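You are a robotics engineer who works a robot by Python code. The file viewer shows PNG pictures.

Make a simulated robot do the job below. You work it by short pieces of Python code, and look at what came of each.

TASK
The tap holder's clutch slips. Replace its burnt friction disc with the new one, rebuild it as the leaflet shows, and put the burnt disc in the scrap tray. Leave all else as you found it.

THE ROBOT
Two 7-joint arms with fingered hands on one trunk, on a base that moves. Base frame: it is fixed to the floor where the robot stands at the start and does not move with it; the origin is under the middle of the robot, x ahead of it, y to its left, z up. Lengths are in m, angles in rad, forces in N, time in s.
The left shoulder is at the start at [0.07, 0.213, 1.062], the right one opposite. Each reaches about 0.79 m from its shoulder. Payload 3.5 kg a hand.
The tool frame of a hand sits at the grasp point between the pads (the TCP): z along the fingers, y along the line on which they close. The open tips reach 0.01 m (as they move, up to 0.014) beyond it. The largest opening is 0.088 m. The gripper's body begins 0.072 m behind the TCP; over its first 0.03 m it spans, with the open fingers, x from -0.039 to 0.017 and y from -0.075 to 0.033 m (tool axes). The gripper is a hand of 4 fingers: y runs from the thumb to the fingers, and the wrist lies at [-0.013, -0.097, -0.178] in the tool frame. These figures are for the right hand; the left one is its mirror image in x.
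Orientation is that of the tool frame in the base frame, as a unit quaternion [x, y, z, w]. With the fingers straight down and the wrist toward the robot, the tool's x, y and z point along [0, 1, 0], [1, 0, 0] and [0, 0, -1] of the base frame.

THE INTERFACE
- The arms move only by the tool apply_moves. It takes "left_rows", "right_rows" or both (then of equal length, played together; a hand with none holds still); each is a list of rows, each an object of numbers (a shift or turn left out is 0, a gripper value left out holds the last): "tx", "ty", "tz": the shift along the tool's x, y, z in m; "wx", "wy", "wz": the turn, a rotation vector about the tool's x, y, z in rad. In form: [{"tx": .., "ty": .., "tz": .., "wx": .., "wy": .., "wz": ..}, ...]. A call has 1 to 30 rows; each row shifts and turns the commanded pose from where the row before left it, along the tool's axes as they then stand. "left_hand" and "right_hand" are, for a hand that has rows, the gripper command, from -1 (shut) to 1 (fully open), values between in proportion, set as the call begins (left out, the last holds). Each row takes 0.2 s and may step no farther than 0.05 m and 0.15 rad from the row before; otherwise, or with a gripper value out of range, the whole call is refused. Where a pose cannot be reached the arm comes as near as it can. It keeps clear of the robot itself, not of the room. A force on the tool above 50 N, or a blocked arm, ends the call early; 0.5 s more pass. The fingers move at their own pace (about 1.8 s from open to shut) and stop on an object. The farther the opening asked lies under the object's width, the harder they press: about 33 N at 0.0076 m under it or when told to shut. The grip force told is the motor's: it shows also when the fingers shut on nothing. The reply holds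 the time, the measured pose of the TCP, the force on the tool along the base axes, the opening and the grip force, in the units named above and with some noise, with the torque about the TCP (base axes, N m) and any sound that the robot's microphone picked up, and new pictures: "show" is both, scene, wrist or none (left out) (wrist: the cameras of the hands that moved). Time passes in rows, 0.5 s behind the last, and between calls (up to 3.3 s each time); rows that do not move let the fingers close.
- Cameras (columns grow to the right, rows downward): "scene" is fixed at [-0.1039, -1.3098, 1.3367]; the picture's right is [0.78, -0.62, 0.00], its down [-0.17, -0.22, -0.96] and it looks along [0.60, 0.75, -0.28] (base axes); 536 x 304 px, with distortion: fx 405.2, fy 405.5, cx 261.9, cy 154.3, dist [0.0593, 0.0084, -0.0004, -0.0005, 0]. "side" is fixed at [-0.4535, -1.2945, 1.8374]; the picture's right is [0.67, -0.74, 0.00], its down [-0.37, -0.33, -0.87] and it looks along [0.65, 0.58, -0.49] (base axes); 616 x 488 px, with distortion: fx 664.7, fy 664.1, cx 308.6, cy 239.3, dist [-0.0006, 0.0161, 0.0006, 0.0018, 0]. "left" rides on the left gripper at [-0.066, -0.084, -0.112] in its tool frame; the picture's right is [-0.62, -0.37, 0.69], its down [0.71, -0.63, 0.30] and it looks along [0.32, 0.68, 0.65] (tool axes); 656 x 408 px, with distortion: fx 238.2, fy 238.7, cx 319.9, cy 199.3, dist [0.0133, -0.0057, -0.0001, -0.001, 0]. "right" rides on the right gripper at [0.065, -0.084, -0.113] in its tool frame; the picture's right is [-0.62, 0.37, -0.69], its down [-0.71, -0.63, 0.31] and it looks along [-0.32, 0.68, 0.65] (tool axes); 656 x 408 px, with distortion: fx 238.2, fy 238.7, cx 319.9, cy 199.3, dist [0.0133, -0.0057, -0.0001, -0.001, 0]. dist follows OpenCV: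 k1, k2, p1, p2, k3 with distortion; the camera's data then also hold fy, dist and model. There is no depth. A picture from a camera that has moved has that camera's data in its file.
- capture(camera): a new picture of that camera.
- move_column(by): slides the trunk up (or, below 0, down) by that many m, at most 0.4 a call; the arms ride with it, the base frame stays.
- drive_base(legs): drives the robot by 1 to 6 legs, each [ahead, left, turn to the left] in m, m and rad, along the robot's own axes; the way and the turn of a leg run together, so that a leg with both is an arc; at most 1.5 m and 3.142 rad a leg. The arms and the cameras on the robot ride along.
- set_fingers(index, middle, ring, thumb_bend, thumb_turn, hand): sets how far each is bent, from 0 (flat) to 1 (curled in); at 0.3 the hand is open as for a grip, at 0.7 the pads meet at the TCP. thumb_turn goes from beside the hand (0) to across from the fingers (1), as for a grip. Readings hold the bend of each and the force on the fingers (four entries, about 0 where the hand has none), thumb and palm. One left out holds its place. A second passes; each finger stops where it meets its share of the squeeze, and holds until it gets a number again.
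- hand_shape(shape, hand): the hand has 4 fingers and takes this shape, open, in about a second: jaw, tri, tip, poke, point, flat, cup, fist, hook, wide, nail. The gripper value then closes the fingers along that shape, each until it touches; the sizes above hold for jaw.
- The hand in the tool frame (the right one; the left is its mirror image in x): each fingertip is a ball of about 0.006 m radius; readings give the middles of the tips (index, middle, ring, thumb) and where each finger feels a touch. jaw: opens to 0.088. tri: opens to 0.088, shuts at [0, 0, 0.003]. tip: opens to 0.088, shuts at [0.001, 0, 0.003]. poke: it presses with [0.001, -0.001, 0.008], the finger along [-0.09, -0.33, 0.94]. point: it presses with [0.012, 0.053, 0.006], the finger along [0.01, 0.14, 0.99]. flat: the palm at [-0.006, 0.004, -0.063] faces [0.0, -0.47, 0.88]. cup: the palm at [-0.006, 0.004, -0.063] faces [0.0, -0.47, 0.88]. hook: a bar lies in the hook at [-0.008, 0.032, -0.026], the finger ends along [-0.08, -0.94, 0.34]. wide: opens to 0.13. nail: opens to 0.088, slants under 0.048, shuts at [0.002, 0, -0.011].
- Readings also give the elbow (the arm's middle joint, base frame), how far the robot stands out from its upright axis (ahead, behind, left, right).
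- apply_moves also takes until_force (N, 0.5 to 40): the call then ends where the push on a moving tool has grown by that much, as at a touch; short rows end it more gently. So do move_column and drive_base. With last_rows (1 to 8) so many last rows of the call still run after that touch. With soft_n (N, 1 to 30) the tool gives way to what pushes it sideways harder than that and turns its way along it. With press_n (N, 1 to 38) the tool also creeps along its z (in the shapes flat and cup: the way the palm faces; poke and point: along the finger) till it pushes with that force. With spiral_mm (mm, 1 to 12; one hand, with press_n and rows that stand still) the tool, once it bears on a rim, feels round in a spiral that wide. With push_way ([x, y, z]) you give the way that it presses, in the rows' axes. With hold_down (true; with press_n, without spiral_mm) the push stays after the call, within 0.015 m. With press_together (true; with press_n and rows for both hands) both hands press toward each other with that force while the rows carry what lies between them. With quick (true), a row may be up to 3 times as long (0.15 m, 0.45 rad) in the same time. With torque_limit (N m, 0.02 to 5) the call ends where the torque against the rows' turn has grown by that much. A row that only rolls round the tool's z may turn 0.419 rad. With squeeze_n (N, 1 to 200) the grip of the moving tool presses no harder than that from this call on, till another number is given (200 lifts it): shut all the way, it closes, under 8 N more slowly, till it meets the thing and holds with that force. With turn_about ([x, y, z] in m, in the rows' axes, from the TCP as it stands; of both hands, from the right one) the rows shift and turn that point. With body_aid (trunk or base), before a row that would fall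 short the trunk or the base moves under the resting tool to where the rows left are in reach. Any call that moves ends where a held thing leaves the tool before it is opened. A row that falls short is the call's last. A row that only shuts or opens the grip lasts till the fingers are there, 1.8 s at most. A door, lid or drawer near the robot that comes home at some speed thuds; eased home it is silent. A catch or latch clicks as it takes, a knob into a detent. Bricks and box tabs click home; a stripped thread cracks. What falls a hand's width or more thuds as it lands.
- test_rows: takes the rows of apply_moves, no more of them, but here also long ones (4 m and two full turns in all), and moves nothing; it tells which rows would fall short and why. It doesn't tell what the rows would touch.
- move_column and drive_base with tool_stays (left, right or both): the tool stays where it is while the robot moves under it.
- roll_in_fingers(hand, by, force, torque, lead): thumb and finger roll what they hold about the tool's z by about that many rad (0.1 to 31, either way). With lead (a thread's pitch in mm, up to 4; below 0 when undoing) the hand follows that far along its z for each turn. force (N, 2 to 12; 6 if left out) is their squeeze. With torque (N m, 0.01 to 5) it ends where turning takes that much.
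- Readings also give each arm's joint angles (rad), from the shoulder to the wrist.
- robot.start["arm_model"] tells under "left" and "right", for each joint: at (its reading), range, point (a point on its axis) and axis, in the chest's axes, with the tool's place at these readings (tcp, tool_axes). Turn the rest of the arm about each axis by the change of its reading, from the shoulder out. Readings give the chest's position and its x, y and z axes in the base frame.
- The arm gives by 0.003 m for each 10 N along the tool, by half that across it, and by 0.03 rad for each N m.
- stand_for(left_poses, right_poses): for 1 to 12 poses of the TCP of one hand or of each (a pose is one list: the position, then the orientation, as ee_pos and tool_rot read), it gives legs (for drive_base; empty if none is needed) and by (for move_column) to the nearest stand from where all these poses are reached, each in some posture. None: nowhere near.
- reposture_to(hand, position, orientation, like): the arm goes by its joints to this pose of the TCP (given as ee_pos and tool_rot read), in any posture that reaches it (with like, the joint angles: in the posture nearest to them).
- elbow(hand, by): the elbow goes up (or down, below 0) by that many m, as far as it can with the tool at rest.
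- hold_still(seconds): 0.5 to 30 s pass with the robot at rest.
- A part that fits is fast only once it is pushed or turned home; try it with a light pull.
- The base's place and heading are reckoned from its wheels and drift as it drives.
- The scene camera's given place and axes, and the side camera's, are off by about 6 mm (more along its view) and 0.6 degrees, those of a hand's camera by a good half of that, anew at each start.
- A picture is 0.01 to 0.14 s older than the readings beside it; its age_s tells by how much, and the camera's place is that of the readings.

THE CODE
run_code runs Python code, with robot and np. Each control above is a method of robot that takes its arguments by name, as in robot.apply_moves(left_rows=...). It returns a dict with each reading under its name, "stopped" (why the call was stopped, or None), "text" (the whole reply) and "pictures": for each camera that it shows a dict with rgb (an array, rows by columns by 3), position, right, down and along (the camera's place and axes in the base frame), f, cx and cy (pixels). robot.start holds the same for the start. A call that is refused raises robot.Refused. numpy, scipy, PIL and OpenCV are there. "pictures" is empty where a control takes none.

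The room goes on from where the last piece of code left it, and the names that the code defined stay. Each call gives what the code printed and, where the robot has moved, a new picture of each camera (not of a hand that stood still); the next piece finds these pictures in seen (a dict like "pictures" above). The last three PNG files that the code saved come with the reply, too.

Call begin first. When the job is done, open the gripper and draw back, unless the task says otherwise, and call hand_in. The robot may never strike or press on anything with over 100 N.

Request:
begin()

```text
The code runs in /workdir/runs/start0.
time: 0.0
left_ee_pos: [0.52, 0.0904, 1.1097]
left_tool_rot: [0.707, 0.707, 0.0, -0.001]
left_ft_force: [-0.3, -0.4, 0.3]
left_ft_torque: [0.03, -0.03, -0.02]
left_finger_gap: 0.0878
left_gripper_force: 0.1
left_shape: jaw
left_bend: [0.3, 0.3, 0.3, 0.3, 0.97]
left_finger forces: [0.1, 0.0, 0.1, 0.0, 0.0, 0.0]
left_fingertips: [[-0.0049, 0.0484, 0.0029], [0.0096, 0.0503, 0.0031], [0.0234, 0.0498, -0.0005], [0.0007, -0.0501, 0.0017]]
left_joint angles: [2.889, 0.098, 0.59, 1.676, 0.621, -0.583, -0.047]
left_elbow: [0.169, 0.2275, 1.3397]
right_ee_pos: [0.4208, -0.3955, 1.0967]
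right_tool_rot: [0.707, 0.707, -0.001, 0.0]
right_ft_force: [-1.1, -0.1, 0.4]
right_ft_torque: [0.0, 0.03, 0.02]
right_finger_gap: 0.0874
right_gripper_force: 0.1
right_shape: jaw
right_bend: [0.3, 0.3, 0.3, 0.3, 0.97]
right_finger forces: [0.0, 0.0, 0.0, 0.0, 0.1, 0.0]
right_fingertips: [[0.005, 0.0488, 0.0013], [-0.0093, 0.0494, 0.0035], [-0.0228, 0.0496, -0.0004], [0.0003, -0.0499, 0.0017]]
right_joint angles: [2.964, -0.079, -0.977, 1.89, -0.852, -0.555, -0.22]
right_elbow: [0.141, -0.2163, 1.3493]
trunk travel left (down, up): [-0.625, 0.215]
robot x, y, heading: [-0.0017, -0.0017, -0.002]
stands out: [0.583, 0.265, 0.288, 0.45]
chest position: [0.0035, -0.0013, 1.0614]
chest axes: [[1.0, 0.0, -0.0023], [0.0, 1.0, 0.0007], [0.0023, -0.0007, 1.0]]
at 0 s; pictures: scene, right, left, side
```

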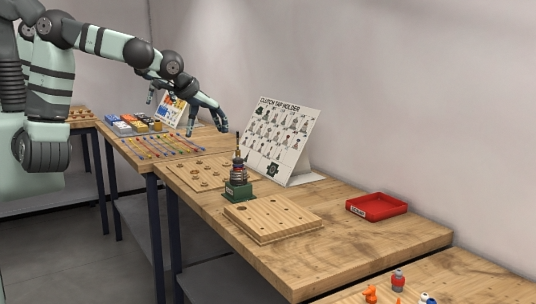

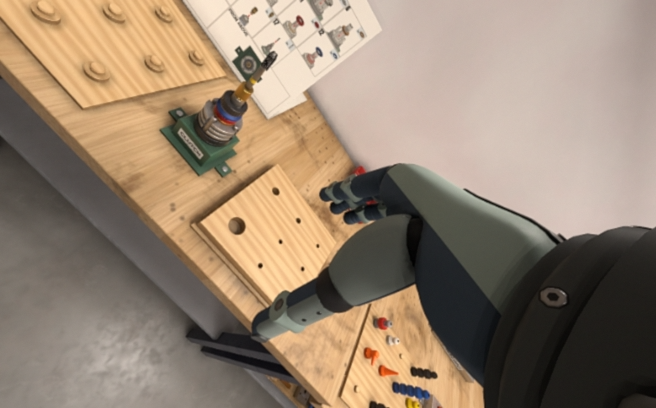

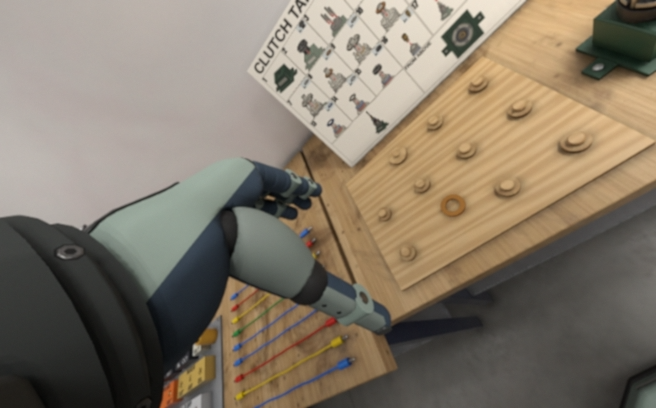

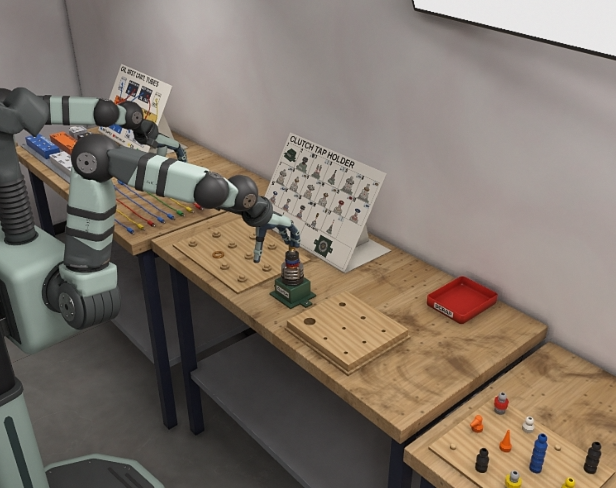

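```python
import numpy as np, cv2, json
from PIL import Image
S=robot.start
print(S.keys())
for k,p in S['pictures'].items():
    print(k,{a:(b if a!='rgb' else b.shape) for a,b in p.items()})
print(S['arm_model'])
def up(p,name,box=None,s=3):
    im=p['rgb'] if isinstance(p,dict) else p
    if box: im=im[box[1]:box[3],box[0]:box[2]]
    im=cv2.resize(im,None,fx=s,fy=s,interpolation=cv2.INTER_CUBIC)
    Image.fromarray(im).save(name)
up(S['pictures']['side'],'a.png',(160,120,420,380),4)
up(S['pictures']['right'],'b.png',(120,0,400,220),4)
up(S['pictures']['left'],'c.png',(240,0,656,300),3)
```

```text
dict_keys(['stopped', 'text', 'time', 'left_ee_pos', 'left_tool_rot', 'left_ft_force', 'left_ft_torque', 'left_finger_gap', 'left_gripper_force', 'left_shape', 'left_bend', 'left_finger forces', 'left_fingertips', 'left_joint angles', 'left_elbow', 'right_ee_pos', 'right_tool_rot', 'right_ft_force', 'right_ft_torque', 'right_finger_gap', 'right_gripper_force', 'right_shape', 'right_bend', 'right_finger forces', 'right_fingertips', 'right_joint angles', 'right_elbow', 'trunk travel left (down, up)', 'robot x, y, heading', 'stands out', 'chest position', 'chest axes', 'pictures', 'arm_model'])
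scene {'position': array([-0.1039, -1.3098,  1.3367]), 'right': array([ 0.7835, -0.6214,  0.    ]), 'down': array([-0.1739, -0.2192, -0.9601]), 'along': array([ 0.5966,  0.7522, -0.2798]), 'f': 405.2, 'cx': 261.9, 'cy': 154.3, 'fy': 405.5, 'dist': array([ 0.0593,  0.0084, -0.0004, -0.0005,  0.    ]), 'model': 'radial', 'age_s': 0.024, 'rgb': (304, 536, 3)}
right {'position': array([ 0.3358, -0.3302,  1.2079]), 'right': array([ 0.37  , -0.6212,  0.6908]), 'down': array([-0.6297, -0.7144, -0.3052]), 'along': array([ 0.683 , -0.3221, -0.6554]), 'f': 238.2, 'cx': 319.9, 'cy': 199.3, 'fy': 238.7, 'dist': array([ 0.0133, -0.0057, -0.0001, -0.001 ,  0.    ]), 'model': 'radial', 'age_s': 0.023, 'rgb': (408, 656, 3)}
left {'position': array([0.4351, 0.0248, 1.2228]), 'right': array([-0.368 , -0.6198, -0.6931]), 'down': array([-0.6286,  0.7152, -0.3057]), 'along': array([ 0.6852,  0.3232, -0.6528]), 'f': 238.2, 'cx': 319.9, 'cy': 199.3, 'fy': 238.7, 'dist': array([ 0.0133, -0.0057, -0.0001, -0.001 ,  0.    ]), 'model': 'radial', 'age_s': 0.049, 'rgb': (408, 656, 3)}
side {'position': array([-0.4535, -1.2945,  1.8374]), 'right': array([ 0.6672, -0.7449,  0.    ]), 'down': array([-0.3683, -0.3299, -0.8692]), 'along': array([ 0.6475,  0.5799, -0.4945]), 'f': 664.7, 'cx': 308.6, 'cy': 239.3, 'fy': 664.1, 'dist': array([-0.0006,  0.0161,  0.0006,  0.0018,  0.    ]), 'model': 'radial', 'age_s': 0.042, 'rgb': (488, 616, 3)}
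{'left': {'at': [2.88887, 0.09774, 0.58957, 1.67569, 0.62116, -0.58329, -0.04643], 'range': [[-1.15192, 2.96706], [-0.40143, 2.56563], [-2.56563, 2.56563], [0.03491, 2.51327], [-1.46608, 1.46608], [-2.00713, 2.00713], [-3.00197, 3.00197]], 'point': [[0.0676, 0.1461, 0.0002], [0.0676, 0.2136, 0.0002], [0.0894, 0.2223, 0.0855], [0.164, 0.2266, 0.2802], [0.3483, 0.1035, 0.2514], [0.4165, 0.1053, 0.2274], [0.4497, 0.1053, 0.1836]], 'axis': [[0.0, -1.0, 0.0007], [-0.9688, 0.0002, 0.2478], [-0.2467, -0.0982, -0.9641], [0.5186, 0.827, -0.2169], [0.331, 0.0397, 0.9428], [0.037, -0.9989, 0.0291], [-0.6046, 0.0008, 0.7965]], 'slides': [False, False, False, False, False, False, False], 'tcp': [0.514, 0.0925, 0.0499], 'tool_axes': [[0.0, 1.0, -0.001], [1.0, 0.0, 0.0035], [0.0035, -0.001, -1.0]]}, 'right': {'at': [2.96374, -0.07854, -0.97808, 1.89054, -0.85102, -0.55519, -0.21991], 'range': [[-1.15192, 2.96706], [-0.40143, 2.56563], [-2.56563, 2.56563], [0.03491, 2.51327], [-1.46608, 1.46608], [-2.00713, 2.00713], [-3.00197, 3.00197]], 'point': [[0.0676, -0.1447, 0.0004], [0.0676, -0.2121, 0.0005], [0.083, -0.2051, 0.0874], [0.1352, -0.2127, 0.2891], [0.2511, -0.3975, 0.2405], [0.3179, -0.4058, 0.2141], [0.3511, -0.4059, 0.1703]], 'axis': [[0.0, -1.0, 0.0007], [0.9846, -0.0001, -0.1748], [0.1742, 0.0792, 0.9815], [0.809, 0.5568, -0.1885], [-0.3418, 0.1847, -0.9214], [-0.1737, -0.976, -0.1312], [0.6047, -0.0006, -0.7964]], 'slides': [False, False, False, False, False, False, False], 'tcp': [0.4154, -0.3934, 0.0366], 'tool_axes': [[0.0, 1.0, -0.0007], [1.0, 0.0, 0.0036], [0.0036, -0.0007, -1.0]]}}
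at 0 s; pictures: a.png, b.png, c.png
```

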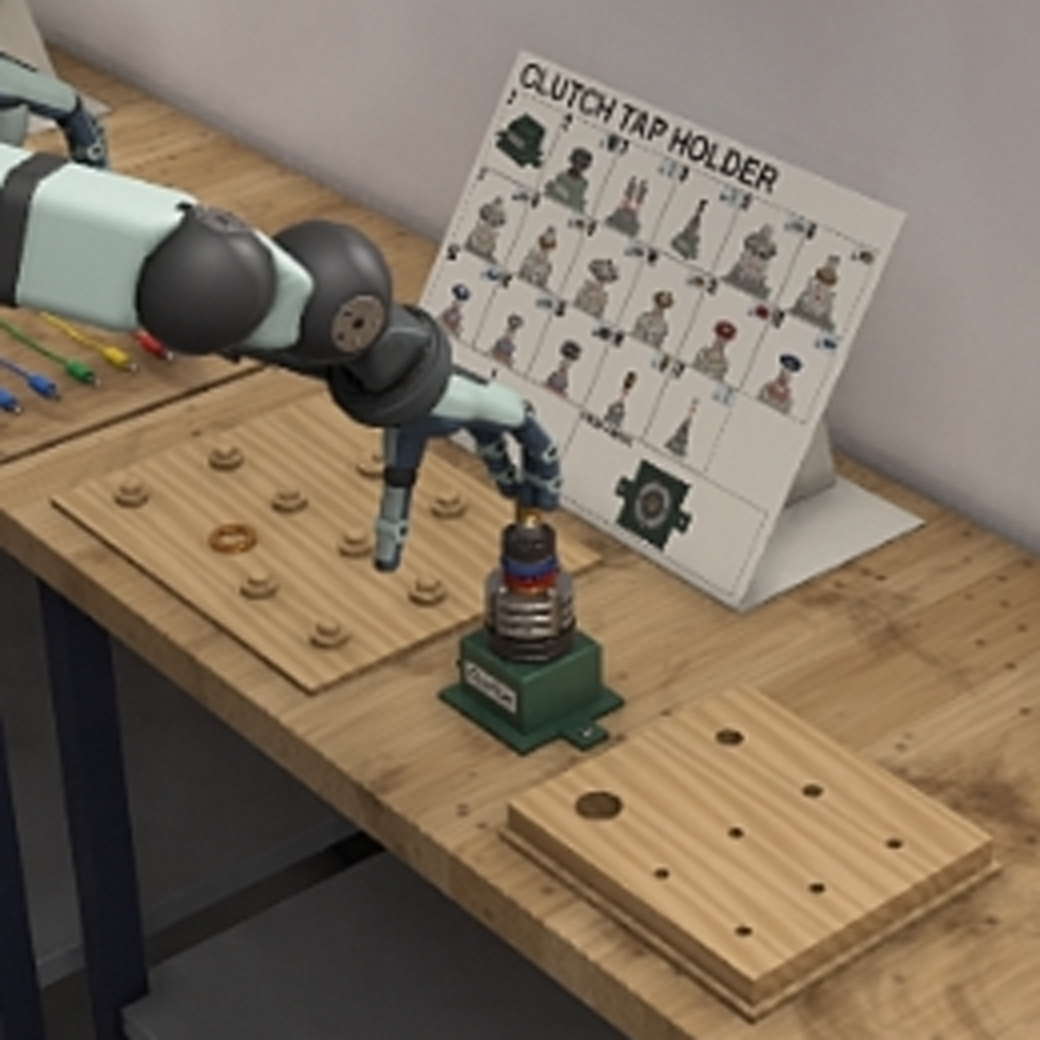

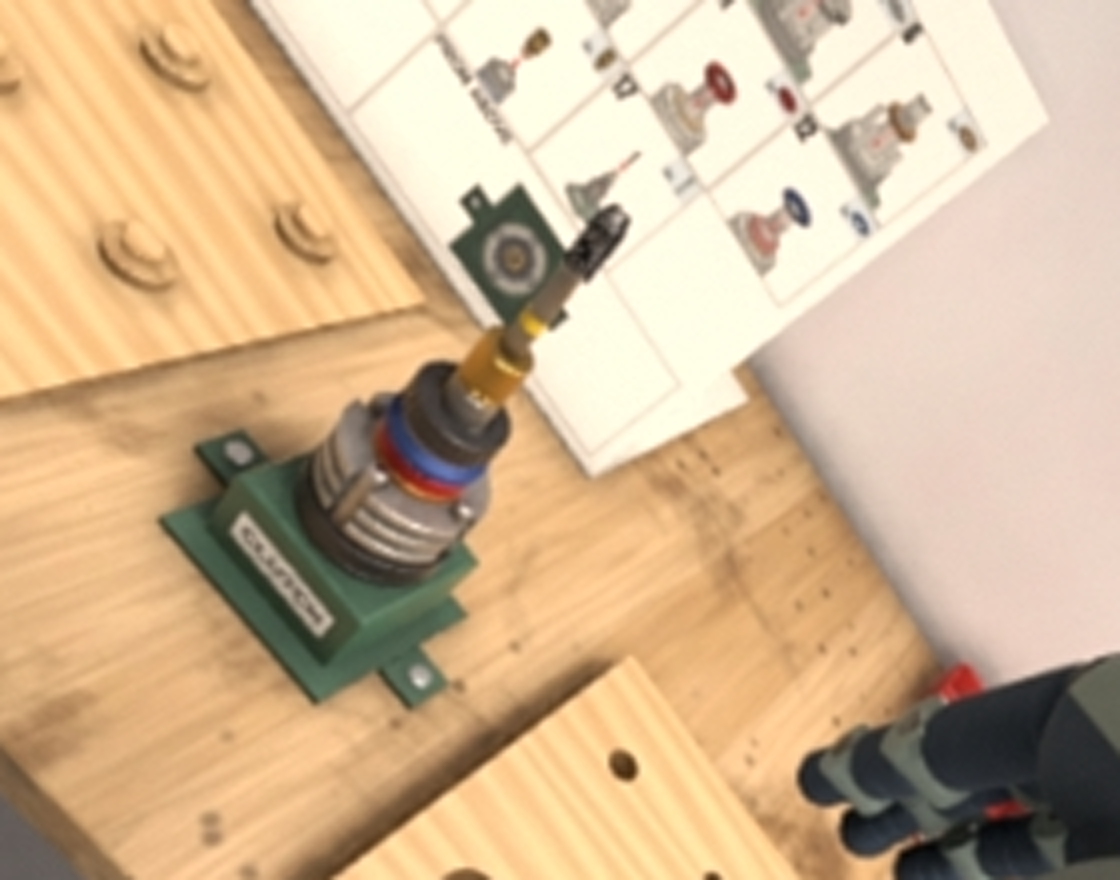

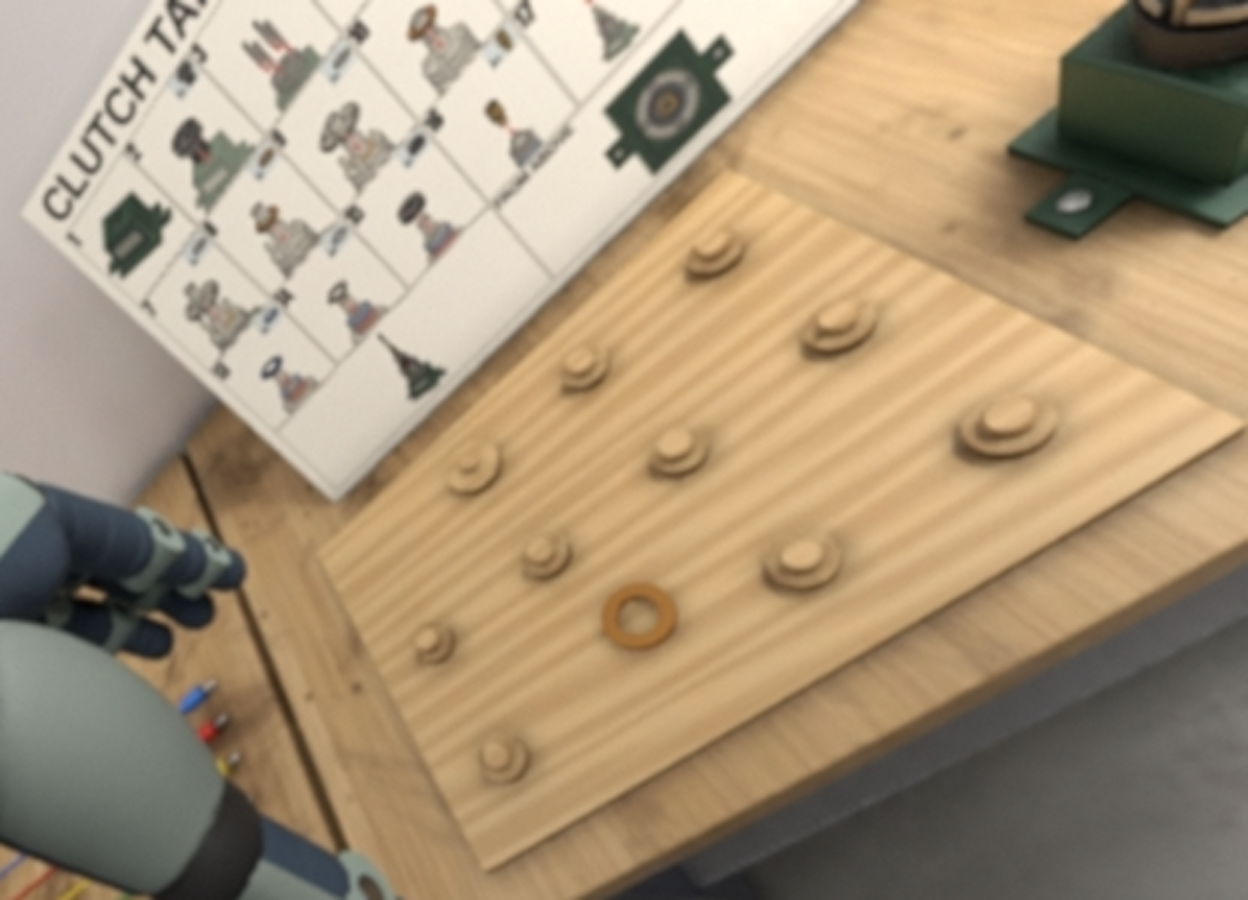

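```python
from scipy.spatial.transform import Rotation as Rot
np.set_printoptions(precision=4,suppress=True,linewidth=160)
def Kd(p):
    K=np.array([[p['f'],0,p['cx']],[0,p.get('fy',p['f']),p['cy']],[0,0,1.]])
    return K,np.array(p['dist'],float)
def Rc(p):
    M=np.array([p['right'],p['down'],p['along']],float)
    U,_,Vt=np.linalg.svd(M); return U@Vt
def ray(p,u,v):
    K,d=Kd(p)
    x=cv2.undistortPoints(np.array([[[u,v]]],float),K,d)[0,0]
    r=Rc(p).T@np.array([x[0],x[1],1.]); return np.array(p['position'],float),r/np.linalg.norm(r)
def proj(p,X):
    K,d=Kd(p); X=np.atleast_2d(X).astype(float)
    Xc=(X-np.array(p['position']))@Rc(p).T
    o,_=cv2.projectPoints(Xc,np.zeros(3),np.zeros(3),K,d); return o[:,0]
def tri(*obs):
    A=np.zeros((3,3));b=np.zeros(3)
    for p,u,v in obs:
        o,r=ray(p,u,v);M=np.eye(3)-np.outer(r,r);A+=M;b+=M@o
    X=np.linalg.solve(A,b)
    return X,[np.round(proj(p,X)[0]-[u,v],1) for p,u,v in obs]
def onz(p,u,v,z):
    o,r=ray(p,u,v);return o+r*(z-o[2])/r[2]
P0=S['pictures']
sd=lambda x,y:(P0['side'],160+x/4-.375,120+y/4-.375)
rt=lambda x,y:(P0['right'],120+x/4-.375,y/4-.375)
lf=lambda x,y:(P0['left'],240+x/3-.33,y/3-.33)
print('newdisc',tri(sd(233,538),lf(639,616)))
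print('board corner near right',tri(sd(313,690),lf(1243,428)))
print('board corner near left',tri(sd(52,502),lf(488,868)))
print('board far right',tri(sd(603,550),lf(728,172),rt(424,303)))
print('leaf BR',tri(sd(742,608),rt(594,474)))
print('leaf TR',tri(sd(906,214),rt(1048,120)))
print('leaf TL',tri(sd(521,51),lf(22,213)))
print('screw right',tri(sd(588,733),rt(420,675)))
print('screw left',tri(lf(1073,201),rt(238,452)))
print('hole',tri(sd(729,737),rt(623,765)))
print('tap top',tri((P0['scene'],237.5,131),rt(612,213)))
```

```text
newdisc (array([0.6119, 0.0216, 0.8341]), [array([-1.1,  0.7]), array([-1.1, -2.3])])
board corner near right (array([ 0.5207, -0.1605,  0.8277]), [array([-1.6,  0.9]), array([-2.7, -4.1])])
board corner near left (array([0.563 , 0.1708, 0.8298]), [array([-0.8,  0.2]), array([-0.2, -1.6])])
board far right (array([ 0.7732, -0.1908,  0.8304]), [array([-3. ,  2.6]), array([-1.5,  0.6]), array([ 5.6, -0.4])])
leaf BR (array([ 0.8092, -0.2991,  0.8107]), [array([-1.2,  2.2]), array([ 2.4, -1.9])])
leaf TR (array([ 0.963 , -0.3175,  1.0765]), [array([0.2, 0.9]), array([ 0.7, -1.4])])
leaf TL (array([1.0024, 0.0894, 1.0855]), [array([0.1, 0.6]), array([-0.9, -0.3])])
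screw right (array([ 0.6137, -0.3245,  0.8181]), [array([-2. ,  1.8]), array([ 3.7, -1.5])])
screw left (array([ 0.6136, -0.2123,  0.8336]), [array([2.2, 2.5]), array([ 2.4, -1. ])])
hole (array([ 0.6464, -0.4184,  0.841 ]), [array([-1.7,  2.1]), array([ 3. , -1.8])])
tap top (array([ 0.6224, -0.2635,  1.0395]), [array([-0.8,  1.4]), array([ 3.7, -2.5])])
at 0 s; pictures: none, as the robot has not moved
```

```python
import time,datetime
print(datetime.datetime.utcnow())
last=S
def rec(r):
    global last
    last=r; return r
def pose(h,r=None):
    r=r or last
    return np.array(r[h+'_ee_pos'],float),Rot.from_quat(r[h+'_tool_rot']).as_matrix()
RD=np.array([[0,1,0],[1,0,0],[0,0,-1.]]).T
def rz(a): return Rot.from_euler('z',a,degrees=True).as_matrix()
def ry(a): return Rot.from_euler('y',a,degrees=True).as_matrix()
def rx(a): return Rot.from_euler('x',a,degrees=True).as_matrix()
def mkrows(p0,R0,p1,R1,step=0.03,astep=0.12,n=None):
    rv=Rot.from_matrix(R0.T@R1).as_rotvec()
    if n is None: n=max(1,int(np.ceil(max(np.linalg.norm(p1-p0)/step,np.linalg.norm(rv)/astep))))
    rows=[];R=R0.copy()
    for i in range(n):
        t=R.T@((p1-p0)/n); w=rv/n
        rows.append(dict(tx=float(t[0]),ty=float(t[1]),tz=float(t[2]),wx=float(w[0]),wy=float(w[1]),wz=float(w[2])))
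        R=R@Rot.from_rotvec(w).as_matrix()
    return rows
CAMT={'right':(np.array([0.065,-0.084,-0.113]),None),'left':(np.array([-0.066,-0.084,-0.112]),None)}
for h in('left','right'):
    p,R=pose(h,S);c=P0[h]
    CAMT[h]=(R.T@(c['position']-p),R.T@Rc(c).T)
    print(h,CAMT[h])
r=rec(robot.hold_still(seconds=0.5));print(r['text'])
ps=[]
for i in range(6):
    r=rec(robot.capture(camera='right'));ps.append(list(r['right_ee_pos'])+list(r['right_tool_rot'])+list(r['pictures']['right']['position'])+[r['time']])
print(np.array(ps)); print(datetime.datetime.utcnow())
```

```text
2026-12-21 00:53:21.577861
left (array([-0.0654, -0.0851, -0.1131]), array([[-0.6208,  0.7147,  0.3223],
       [-0.367 , -0.6281,  0.6861],
       [ 0.6928,  0.3076,  0.6523]]))
right (array([ 0.0651, -0.0852, -0.1112]), array([[-0.6222, -0.714 , -0.3212],
       [ 0.369 , -0.6293,  0.684 ],
       [-0.6905,  0.3071,  0.655 ]]))
time: 0.5
left_ee_pos: [0.5199, 0.0907, 1.1094]
left_tool_rot: [0.707, 0.707, 0.0, -0.001]
left_ft_force: [0.0, -0.3, 0.3]
left_mean force: [0.1, -0.09, 0.46]
left_ft_torque: [0.01, 0.0, 0.05]
left_finger_gap: 0.0878
left_gripper_force: 0.0
left_shape: jaw
left_bend: [0.3, 0.3, 0.3, 0.3, 0.97]
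left_finger forces: [0.1, 0.0, 0.1, 0.0, 0.0, 0.1]
left_fingertips: [[-0.0049, 0.0484, 0.0029], [0.0096, 0.0503, 0.0031], [0.0234, 0.0498, -0.0005], [0.0007, -0.0501, 0.0017]]
left_joint angles: [2.889, 0.098, 0.588, 1.676, 0.621, -0.585, -0.047]
left_elbow: [0.169, 0.2275, 1.3397]
right_ee_pos: [0.4213, -0.3957, 1.0969]
right_tool_rot: [0.707, 0.707, -0.001, -0.001]
right_ft_force: [-0.2, -0.6, -0.1]
right_mean force: [-0.12, -0.17, -0.17]
right_ft_torque: [0.0, -0.01, 0.0]
right_finger_gap: 0.0874
right_gripper_force: 0.0
right_shape: jaw
right_bend: [0.3, 0.3, 0.3, 0.3, 0.97]
right_finger forces: [0.1, 0.0, 0.0, 0.0, 0.0, 0.1]
right_fingertips: [[0.005, 0.0488, 0.0013], [-0.0093, 0.0494, 0.0035], [-0.0228, 0.0496, -0.0004], [0.0003, -0.0499, 0.0017]]
right_joint angles: [2.964, -0.077, -0.977, 1.887, -0.852, -0.557, -0.218]
right_elbow: [0.1402, -0.2148, 1.3503]
trunk travel left (down, up): [-0.625, 0.215]
robot x, y, heading: [-0.0017, -0.0017, -0.002]
stands out: [0.583, 0.265, 0.288, 0.451]
chest position: [0.0036, -0.0014, 1.0614]
chest axes: [[1.0, 0.0, -0.0023], [0.0, 1.0, 0.0008], [0.0023, -0.0008, 1.0]]
Traceback (most recent call last):
  File "code3", line 32, in <module>
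    r=rec(robot.capture(camera='right'));ps.append(list(r['right_ee_pos'])+list(r['right_tool_rot'])+list(r['pictures']['right']['position'])+[r['time']])
                                                        ~^^^^^^^^^^^^^^^^
KeyError: 'right_ee_pos'
at 1 s; pictures: scene, side
```

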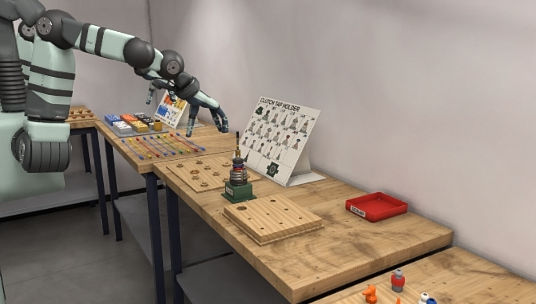

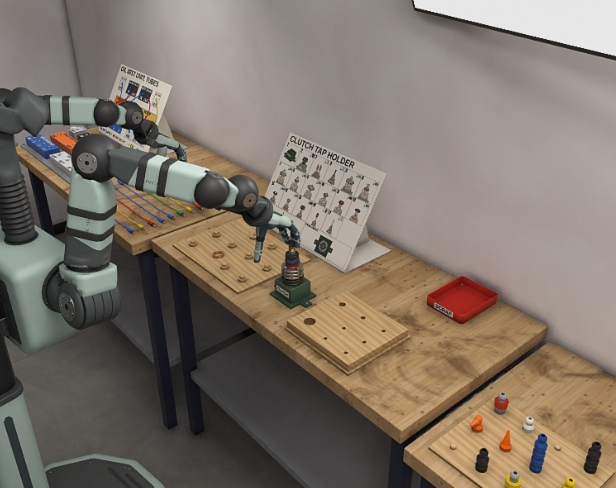

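```python
r=robot.capture(camera='right');print(r.keys(),r['text'])
ps=[]
for i in range(8):
    r=rec(robot.hold_still(seconds=0.5));c=robot.capture(camera='right')['pictures']['right']
    ps.append(list(r['right_ee_pos'])+list(r['right_tool_rot'])+list(c['position'])+list(c['along'])+[r['time']])
print(np.array(ps)); print(np.array(ps).std(0)*1000)
print(repr(r['right_ee_pos']),repr(r['right_tool_rot']),repr(r['right_joint angles']))
```

```text
dict_keys(['stopped', 'text', 'taken', 'pictures']) taken
[[ 0.4212 -0.3957  1.0968  0.707   0.707  -0.001  -0.001   0.3366 -0.3301  1.2072  0.6826 -0.3238 -0.6552  1.    ]
 [ 0.4212 -0.3957  1.0968  0.707   0.707  -0.001  -0.001   0.3365 -0.3301  1.2072  0.6826 -0.3238 -0.6551  1.5   ]
 [ 0.4212 -0.3957  1.0969  0.707   0.707  -0.001  -0.001   0.3365 -0.3301  1.2072  0.6826 -0.3239 -0.6551  2.    ]
 [ 0.4212 -0.3956  1.0969  0.707   0.707  -0.001  -0.001   0.3365 -0.3301  1.2072  0.6826 -0.3239 -0.6551  2.5   ]
 [ 0.4212 -0.3957  1.0969  0.707   0.707  -0.001  -0.001   0.3365 -0.3301  1.2072  0.6826 -0.3239 -0.6551  3.1   ]
 [ 0.4212 -0.3956  1.0969  0.707   0.707  -0.001  -0.001   0.3365 -0.3301  1.2072  0.6826 -0.3238 -0.6551  3.6   ]
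 [ 0.4212 -0.3957  1.0969  0.707   0.707  -0.001  -0.001   0.3365 -0.3301  1.2072  0.6826 -0.3238 -0.6551  4.1   ]
 [ 0.4212 -0.3957  1.0969  0.707   0.707  -0.001  -0.001   0.3365 -0.3301  1.2072  0.6826 -0.3238 -0.6551  4.6   ]]
[   0.        0.0433    0.0433    0.        0.        0.        0.        0.0331    0.        0.        0.        0.0484    0.0331 1189.5377]
[0.4212, -0.3957, 1.0969] [0.707, 0.707, -0.001, -0.001] [2.964, -0.077, -0.977, 1.887, -0.852, -0.557, -0.218]
at 5 s; pictures: scene, side
```

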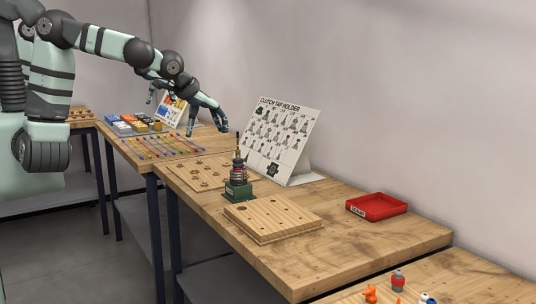

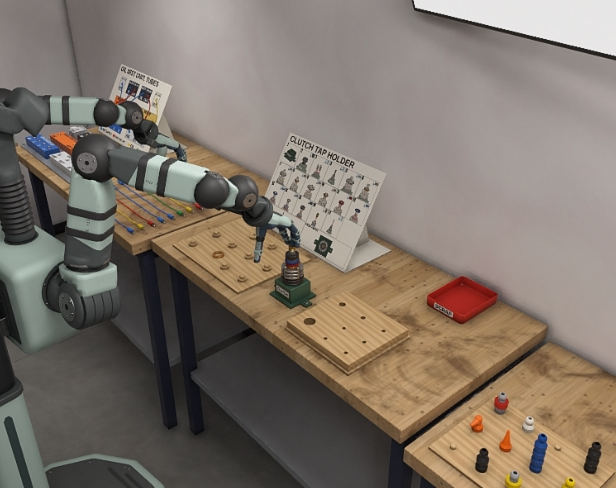

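```python
for z in (0.15,0.2,0.25,0.3):
    print(z,onz(P0['side'],100,455,z),onz(P0['side'],150,466,z),onz(P0['side'],178,487,z),onz(P0['left'],625,385,z))
print('table edge',onz(P0['side'],153,240,.822),onz(P0['side'],400,432,.822),onz(P0['side'],548,330,.822))
print('tray',onz(P0['side'],462,298,.84))
pegs=[(1005,415),(803,555),(639,612),(503,752),(838,318),(677,445),(543,550),(430,637),(712,248),(583,362),(472,462)]
for a in pegs: print(onz(*lf(*a),0.836))
def q(R): return list(Rot.from_matrix(R).as_quat())
poses=[[0.76,0.1,0.84]+q(rz(20)@RD),[0.615,-0.265,0.88]+q(RD),[0.615,-0.265,1.15]+q(RD),[0.6,-0.48,0.9]+q(RD),[0.85,-0.1,1.0]+q(rz(20)@RD)]
print(robot.stand_for(right_poses=poses))
```

```text
0.15 [0.2378 0.2411 0.15  ] [0.3194 0.0819 0.15  ] [ 0.3275 -0.0504  0.15  ] [0.2678 0.0754 0.15  ]
0.2 [0.2173 0.1956 0.2   ] [0.2965 0.0411 0.2   ] [ 0.3044 -0.0873  0.2   ] [0.2756 0.073  0.2   ]
0.25 [0.1968 0.1501 0.25  ] [0.2736 0.0003 0.25  ] [ 0.2813 -0.1242  0.25  ] [0.2834 0.0707 0.25  ]
0.3 [0.1763 0.1046 0.3   ] [ 0.2507 -0.0405  0.3   ] [ 0.2581 -0.161   0.3   ] [0.2912 0.0683 0.3   ]
table edge [0.5524 0.2514 0.822 ] [ 0.4066 -0.7747  0.822 ] [ 0.9332 -0.8516  0.822 ]
tray [ 0.8888 -0.6325  0.84  ]
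[ 0.5688 -0.1282  0.836 ]
[ 0.578 -0.043  0.836]
[0.6088 0.0216 0.836 ]
[0.6006 0.1237 0.836 ]
[ 0.6525 -0.1394  0.836 ]
[ 0.6634 -0.0547  0.836 ]
[0.6745 0.03   0.836 ]
[0.6865 0.1142 0.836 ]
[ 0.7375 -0.1496  0.836 ]
[ 0.7489 -0.0667  0.836 ]
[0.7593 0.0183 0.836 ]
{'stopped': None, 'text': 'legs: [[0.225, 0.075, 0.0]]\nby: 0.0', 'legs': [[0.225, 0.075, 0.0]], 'by': 0.0, 'pictures': {}}
at 5 s; pictures: scene, side
```

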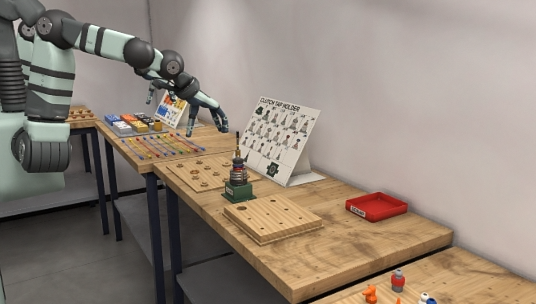

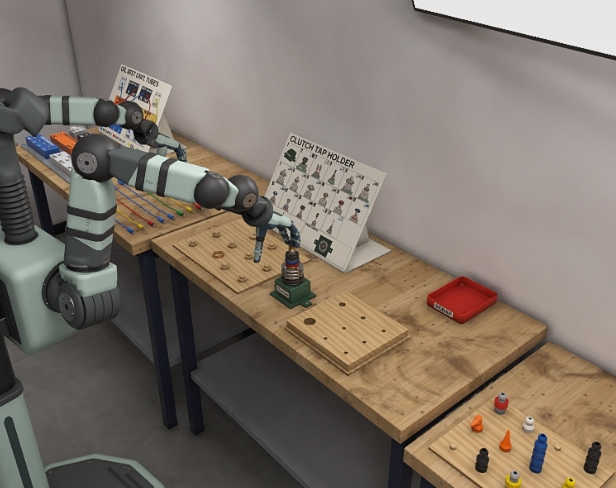

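```python
from scipy.optimize import least_squares
AM=S['arm_model']
def fk(h,qj,allp=False):
    m=AM[h];R=np.eye(3);t=np.zeros(3);pts=[]
    for i in range(7):
        a=np.array(m['axis'][i]);a=a/np.linalg.norm(a);p=np.array(m['point'][i])
        pts.append(R@p+t)
        Ri=Rot.from_rotvec(a*(qj[i]-m['at'][i])).as_matrix()
        t=R@(p-Ri@p)+t;R=R@Ri
    T=np.array(m['tool_axes']).T
    if allp: return R@np.array(m['tcp'])+t,R@T,np.array(pts)
    return R@np.array(m['tcp'])+t,R@T
def ik(h,p,R,chest,q0=None,w=0.003):
    m=AM[h];rg=np.array(m['range']);mid=rg.mean(1);hw=(rg[:,1]-rg[:,0])/2
    q0=np.clip(np.array(q0 if q0 is not None else m['at']),rg[:,0]+.02,rg[:,1]-.02)
    def f(x):
        a,B=fk(h,x)
        return np.r_[a-(p-chest),0.2*Rot.from_matrix(B@R.T).as_rotvec(),w*((x-mid)/hw)**3]
    s=least_squares(f,q0,bounds=(rg[:,0],rg[:,1]))
    a,B,pts=fk(h,s.x,True)
    return s.x,np.linalg.norm(s.fun[:6]),np.min(np.minimum(s.x-rg[:,0],rg[:,1]-s.x)),pts[3]+chest
tg={'holder lo':([0.615,-0.265,0.9],0),'holder hi':([0.615,-0.265,1.12],0),'hole':([0.6,-0.48,0.87],0),'peg nr':([0.569,-0.128,0.84],0),'peg nl':([0.6,0.124,0.84],20),'peg fl':([0.76,0.018,0.84],0),'peg fl2':([0.686,0.114,0.84],20),'peg fr':([0.7375,-0.15,0.84],0),'leaf':([0.85,-0.15,1.0],20)}
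for ch in ([0.135,0.03,1.06],[0.135,0.03,1.2],[0.135,0.08,1.13]):
    print(ch)
    for k,(p,y) in tg.items():
        x,e,mg,el=ik('right',np.array(p),rz(y)@RD,np.array(ch))
        print('  ',k,x.round(2),round(e,4),round(mg,2),el.round(2))
```

```text
[0.135, 0.03, 1.06]
   holder lo [ 2.69  0.08 -0.36  2.15 -0.28  0.08 -0.27] 0.0 0.28 [ 0.35 -0.22  1.31]
   holder hi [ 2.92 -0.24 -0.75  1.77 -0.84 -0.55  0.12] 0.0001 0.05 [ 0.29 -0.13  1.34]
   hole [ 2.36  0.4  -0.93  1.63 -0.86 -0.1  -0.46] 0.0 0.6 [ 0.4  -0.32  1.24]
   peg nr [2.31 0.51 0.74 2.35 0.91 0.45 0.08] 0.0001 0.16 [ 0.41 -0.31  1.23]
   peg nl [ 2.03 -0.07  1.14  1.74  0.98  0.27 -0.1 ] 0.0 0.33 [ 0.47 -0.13  1.18]
   peg fl [ 1.91  0.    0.98  1.2   0.92  0.09 -0.31] 0.0 0.41 [ 0.49 -0.16  1.14]
   peg fl2 [ 1.9  -0.04  1.15  1.39  0.91  0.18 -0.45] 0.0 0.36 [ 0.48 -0.14  1.14]
   peg fr [ 2.06  0.48  0.81  1.61  0.74  0.16 -0.46] 0.0 0.73 [ 0.45 -0.3   1.17]
   leaf [ 2.09  0.13  0.45  0.66  0.33 -0.82 -0.69] 0.0 0.53 [ 0.47 -0.21  1.18]
[0.135, 0.03, 1.2]
   holder lo [ 1.86  1.15  0.93  2.04  0.71  0.51 -0.87] 0.0 0.47 [ 0.34 -0.44  1.23]
   holder hi [ 2.84 -0.08 -0.49  2.09 -0.44 -0.16 -0.17] 0.0001 0.13 [ 0.31 -0.17  1.48]
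   hole [ 2.07  0.64 -0.6   1.52 -0.68  0.08 -0.61] 0.0 0.78 [ 0.41 -0.37  1.29]
   peg nr [ 1.82  0.5   0.69  2.14  0.72  0.82 -0.15] 0.0 0.37 [ 0.47 -0.31  1.24]
   peg nl [ 1.46 -0.01  1.25  1.54  0.97  0.69 -0.48] 0.0 0.39 [ 0.49 -0.15  1.16]
   peg fl [ 1.42  0.05  1.31  0.96  0.85  0.48 -0.73] 0.0 0.45 [ 0.49 -0.17  1.15]
   peg fl2 [ 1.38  0.01  1.37  1.19  0.82  0.55 -0.89] 0.0 0.41 [ 0.49 -0.16  1.14]
   peg fr [ 1.67  0.48  0.87  1.43  0.57  0.37 -0.62] 0.0 0.88 [ 0.48 -0.3   1.21]
   leaf [ 1.84  0.24  0.75  0.76  0.49 -0.45 -0.96] 0.0 0.64 [ 0.49 -0.23  1.26]
[0.135, 0.08, 1.13]
   holder lo [ 2.43  0.16 -0.52  2.06 -0.48  0.22 -0.39] 0.0 0.46 [ 0.41 -0.19  1.33]
   holder hi [ 2.77 -0.16 -0.85  1.87 -0.84 -0.36 -0.07] 0.0001 0.19 [ 0.33 -0.11  1.4 ]
   hole [ 2.21  0.66 -0.77  1.39 -0.78 -0.12 -0.53] 0.0 0.68 [ 0.39 -0.33  1.25]
   peg nr [ 2.06  0.78  0.71  2.29  0.79  0.68 -0.3 ] 0.0 0.22 [ 0.41 -0.33  1.22]
   peg nl [ 1.84  0.07  1.06  1.83  0.91  0.49 -0.21] 0.0 0.47 [ 0.49 -0.13  1.2 ]
   peg fl [ 1.76  0.16  0.99  1.27  0.82  0.25 -0.42] 0.0 0.56 [ 0.5  -0.15  1.17]
   peg fl2 [ 1.74  0.12  1.12  1.49  0.81  0.35 -0.57] 0.0 0.52 [ 0.5  -0.14  1.17]
   peg fr [ 1.88  0.62  0.82  1.55  0.62  0.26 -0.66] 0.0 0.85 [ 0.45 -0.29  1.19]
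   leaf [ 1.98  0.28  0.59  0.72  0.42 -0.66 -0.92] 0.0 0.68 [ 0.48 -0.2   1.22]
at 5 s; pictures: none, as the robot has not moved
```

```python
r=rec(robot.move_column(by=0.1));print(r['stopped'])
r=rec(robot.drive_base(legs=[[0.13,0.0,0.0]]));print(r['text'])
```

```text
None
time: 8.4
left_ee_pos: [0.6492, 0.0908, 1.2102]
left_tool_rot: [0.707, 0.707, 0.0, -0.001]
left_ft_force: [-0.1, 0.5, -0.8]
left_ft_torque: [0.02, -0.01, -0.01]
left_finger_gap: 0.0878
left_gripper_force: 0.2
left_shape: jaw
left_bend: [0.3, 0.3, 0.3, 0.3, 0.97]
left_finger forces: [0.0, 0.0, 0.1, 0.0, 0.1, 0.0]
left_fingertips: [[-0.0049, 0.0484, 0.0029], [0.0096, 0.0503, 0.0031], [0.0234, 0.0498, -0.0005], [0.0007, -0.0501, 0.0017]]
left_joint angles: [2.892, 0.096, 0.588, 1.674, 0.62, -0.588, -0.045]
left_elbow: [0.2968, 0.2244, 1.4413]
right_ee_pos: [0.5507, -0.3954, 1.196]
right_tool_rot: [0.707, 0.707, -0.001, -0.001]
right_ft_force: [-0.9, -0.4, -0.1]
right_ft_torque: [-0.01, 0.01, -0.02]
right_finger_gap: 0.0874
right_gripper_force: 0.1
right_shape: jaw
right_bend: [0.3, 0.3, 0.3, 0.3, 0.97]
right_finger forces: [0.1, 0.1, 0.0, 0.1, 0.0, 0.0]
right_fingertips: [[0.005, 0.0488, 0.0013], [-0.0093, 0.0494, 0.0035], [-0.0228, 0.0496, -0.0004], [0.0003, -0.0499, 0.0017]]
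right_joint angles: [2.965, -0.079, -0.979, 1.888, -0.853, -0.559, -0.218]
right_elbow: [0.268, -0.2148, 1.4487]
trunk travel left (down, up): [-0.724, 0.116]
robot x, y, heading: [0.1299, 0.0018, -0.001]
stands out: [0.583, 0.265, 0.288, 0.451]
chest position: [0.1332, 0.0003, 1.16]
chest axes: [[1.0, -0.0001, -0.0022], [0.0001, 1.0, 0.0007], [0.0022, -0.0007, 1.0]]
at 8 s; pictures: scene, right, left, side
```

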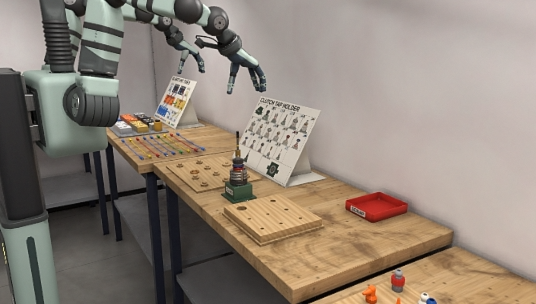

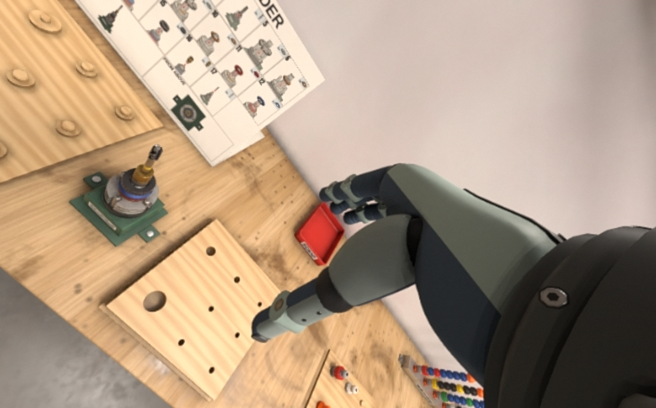

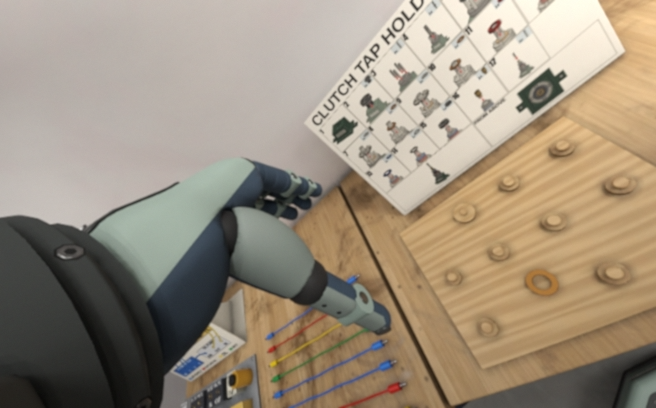

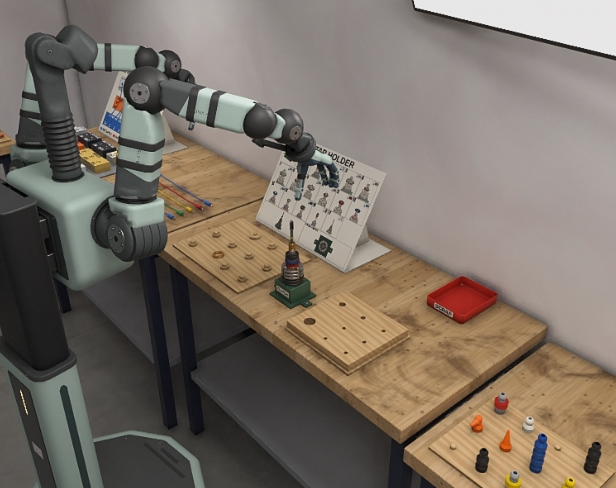

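```python
P1=dict(seen)
print(tri((P0['right'],268.1,118.1),(P1['right'],212,166),(P1['left'],625,51),sd(742,608)))
print(tri((P0['right'],381.6,29.6),(P1['right'],325,79),sd(906,214)))
print(tri(lf(22,213),(P1['left'],305,123),sd(521,51)))
print(tri(lf(335,500),(P1['left'],404,214)))
def mv(h,rows,**kw):
    r=None
    for i in range(0,len(rows),30):
        r=rec(robot.apply_moves(**{h+'_rows':rows[i:i+30]},**kw))
        if r['stopped']: print('STOPPED:',r['stopped']);break
    return r
def goto(h,p,R=None,step=0.03,fix=1,tol=0.0004,**kw):
    p=np.array(p,float);p0,R0=pose(h)
    if R is None:R=R0
    r=mv(h,mkrows(p0,R0,p,R,step),**kw)
    if r['stopped']: return r
    for k in range(fix):
        p0,R0=pose(h)
        e=np.linalg.norm(p-p0);ea=Rot.from_matrix(R0.T@R).magnitude()
        if e>0.01 or ea>0.06: print('far off',p-p0,ea,r['text'][:300]);break
        if e>tol or ea>0.004: r=mv(h,mkrows(p0,R0,p,R,n=1))
    return r
def cap(c): return robot.capture(camera=c)['pictures'][c]
r=goto('left',[0.56,0.30,1.15],RD);print(pose('left')[0],r['left_joint angles'])
r=goto('right',[0.68,-0.25,1.15],rz(15)@RD);print(pose('right')[0],r['right_joint angles'])
```

```text
(array([ 0.7875, -0.3056,  0.8256]), [array([3.1, 0.7]), array([3.2, 0.4]), array([-4.1,  1.7]), array([-4.2,  1.7])])
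(array([ 0.9591, -0.3187,  1.0756]), [array([ 0.3, -0.3]), array([ 1.4, -1.8]), array([-0.3,  1.8])])
(array([0.9974, 0.0883, 1.0839]), [array([0.5, 0.3]), array([-2.3, -2.3]), array([-0.8,  1.5])])
(array([0.8412, 0.1054, 0.8287]), [array([-0.1,  0.1]), array([ 0.2, -0.1])])
[0.5609 0.2994 1.1493] [2.957, 1.021, 0.789, 2.112, 1.281, -0.248, -0.59]
[ 0.6828 -0.2505  1.1512] [2.656, -0.209, -0.693, 1.634, -0.939, -0.367, 0.038]
at 15 s; pictures: scene, right, left, side
```

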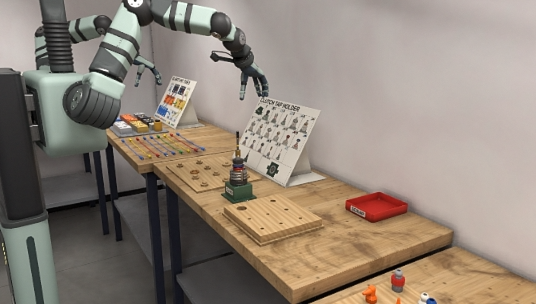

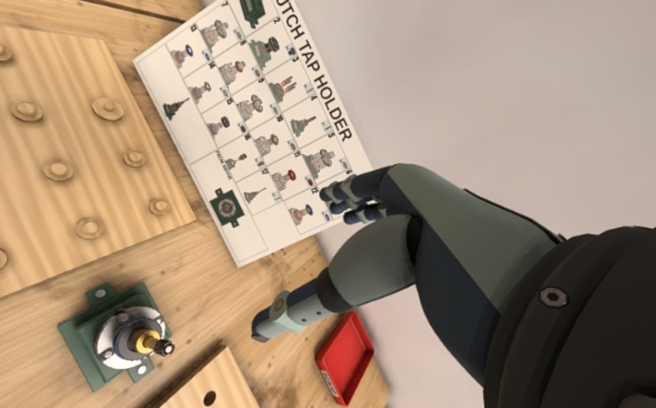

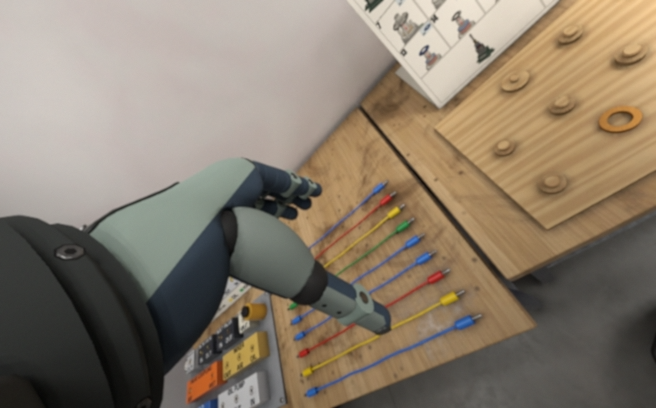

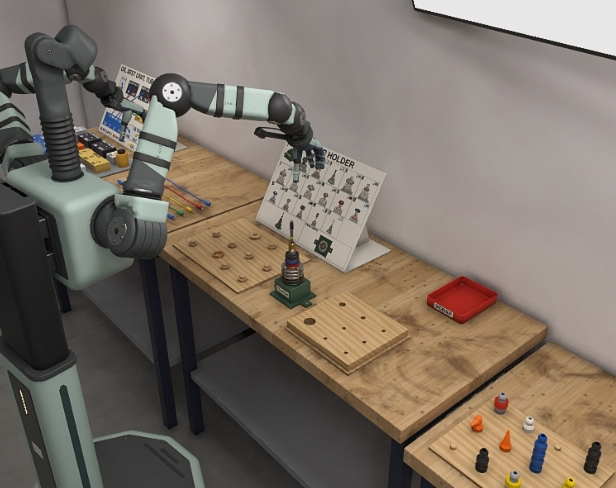

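```python
def goto(h,p,R=None,step=0.03,fix=1,tol=0.0003,**kw):
    p=np.array(p,float);p0,R0=pose(h)
    if R is None:R=R0
    r=mv(h,mkrows(p0,R0,p,R,step)+[dict(tx=0.0)]*2,**kw)
    if r['stopped']: return r
    for k in range(fix):
        p0,R0=pose(h)
        e=np.linalg.norm(p-p0);ea=Rot.from_matrix(R0.T@R).magnitude()
        if e>0.012 or ea>0.06: print('far off',p-p0,ea,r['text'][:300]);break
        if e>tol or ea>0.004: r=mv(h,mkrows(p0,R0,p,R,n=1)+[dict(tx=0.0)])
    return r
LTL=np.array([0.997,0.088,1.083]);Lu=np.array([-0.098,-0.995,0]);Lv=np.array([-0.527,0.052,-0.848]);Lu/=np.linalg.norm(Lu);Lv/=np.linalg.norm(Lv);Ln=np.cross(Lv,Lu);print(Ln)
def rect(p,o,u,v,w,hh,res=0.0003,interp=cv2.INTER_CUBIC):
    a,b=np.meshgrid(np.arange(0,w,res),np.arange(0,hh,res))
    X=o+a[...,None]*u+b[...,None]*v
    Xc=(X-np.array(p['position']))@Rc(p).T
    x=Xc[...,0]/Xc[...,2];y=Xc[...,1]/Xc[...,2];k1,k2,p1,p2,k3=p['dist'];r2=x*x+y*y
    f=1+k1*r2+k2*r2*r2
    U=p['f']*(x*f+2*p1*x*y+p2*(r2+2*x*x))+p['cx'];V=p['fy']*(y*f+p1*(r2+2*y*y)+2*p2*x*y)+p['cy']
    bad=(r2>4)|(Xc[...,2]<=0);U[bad]=-10
    return cv2.remap(p['rgb'],U.astype(np.float32),V.astype(np.float32),interp)
def capn(c,n=4):
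    ps=[cap(c) for i in range(n)];p=dict(ps[-1]);p['rgb']=np.mean([a['rgb'] for a in ps],0).round().astype(np.uint8);return p
def save(im,name): Image.fromarray(im).save(name)
Rl=rz(-5)@ry(-25)@RD;print(Rl)
def leafpose(y,z,d=0.075):
    # TCP at given y,z, distance d from plane
    x=LTL[0]+(d-Ln[1]*(y-LTL[1])-Ln[2]*(z-LTL[2]))/Ln[0];return np.array([x,y,z])
print(leafpose(-0.1,1.04))
r=goto('right',[0.78,-0.12,1.13],Rl);print(r['right_joint angles'],r['right_elbow'])
r=goto('right',leafpose(-0.1,1.04,0.09),Rl,until_force=6);print(pose('right')[0],r['right_joint angles'],r['right_elbow'])
L1=capn('right');save(rect(L1,LTL,Lu,Lv,0.42,0.31),'a.png')
```

```text
[-0.8441  0.0831  0.5297]
[[ 0.0872  0.9029  0.421 ]
 [ 0.9962 -0.079  -0.0368]
 [ 0.      0.4226 -0.9063]]
[ 0.8627 -0.1     1.04  ]
[2.503, 0.15, 0.609, 1.648, 0.672, 0.215, -0.052] [0.3966, -0.2408, 1.3838]
[ 0.845  -0.101   1.0401] [2.187, 0.021, 0.545, 1.347, 0.569, 0.286, -0.08] [0.4567, -0.2033, 1.3141]
at 25 s; pictures: scene, right, side, a.png
```

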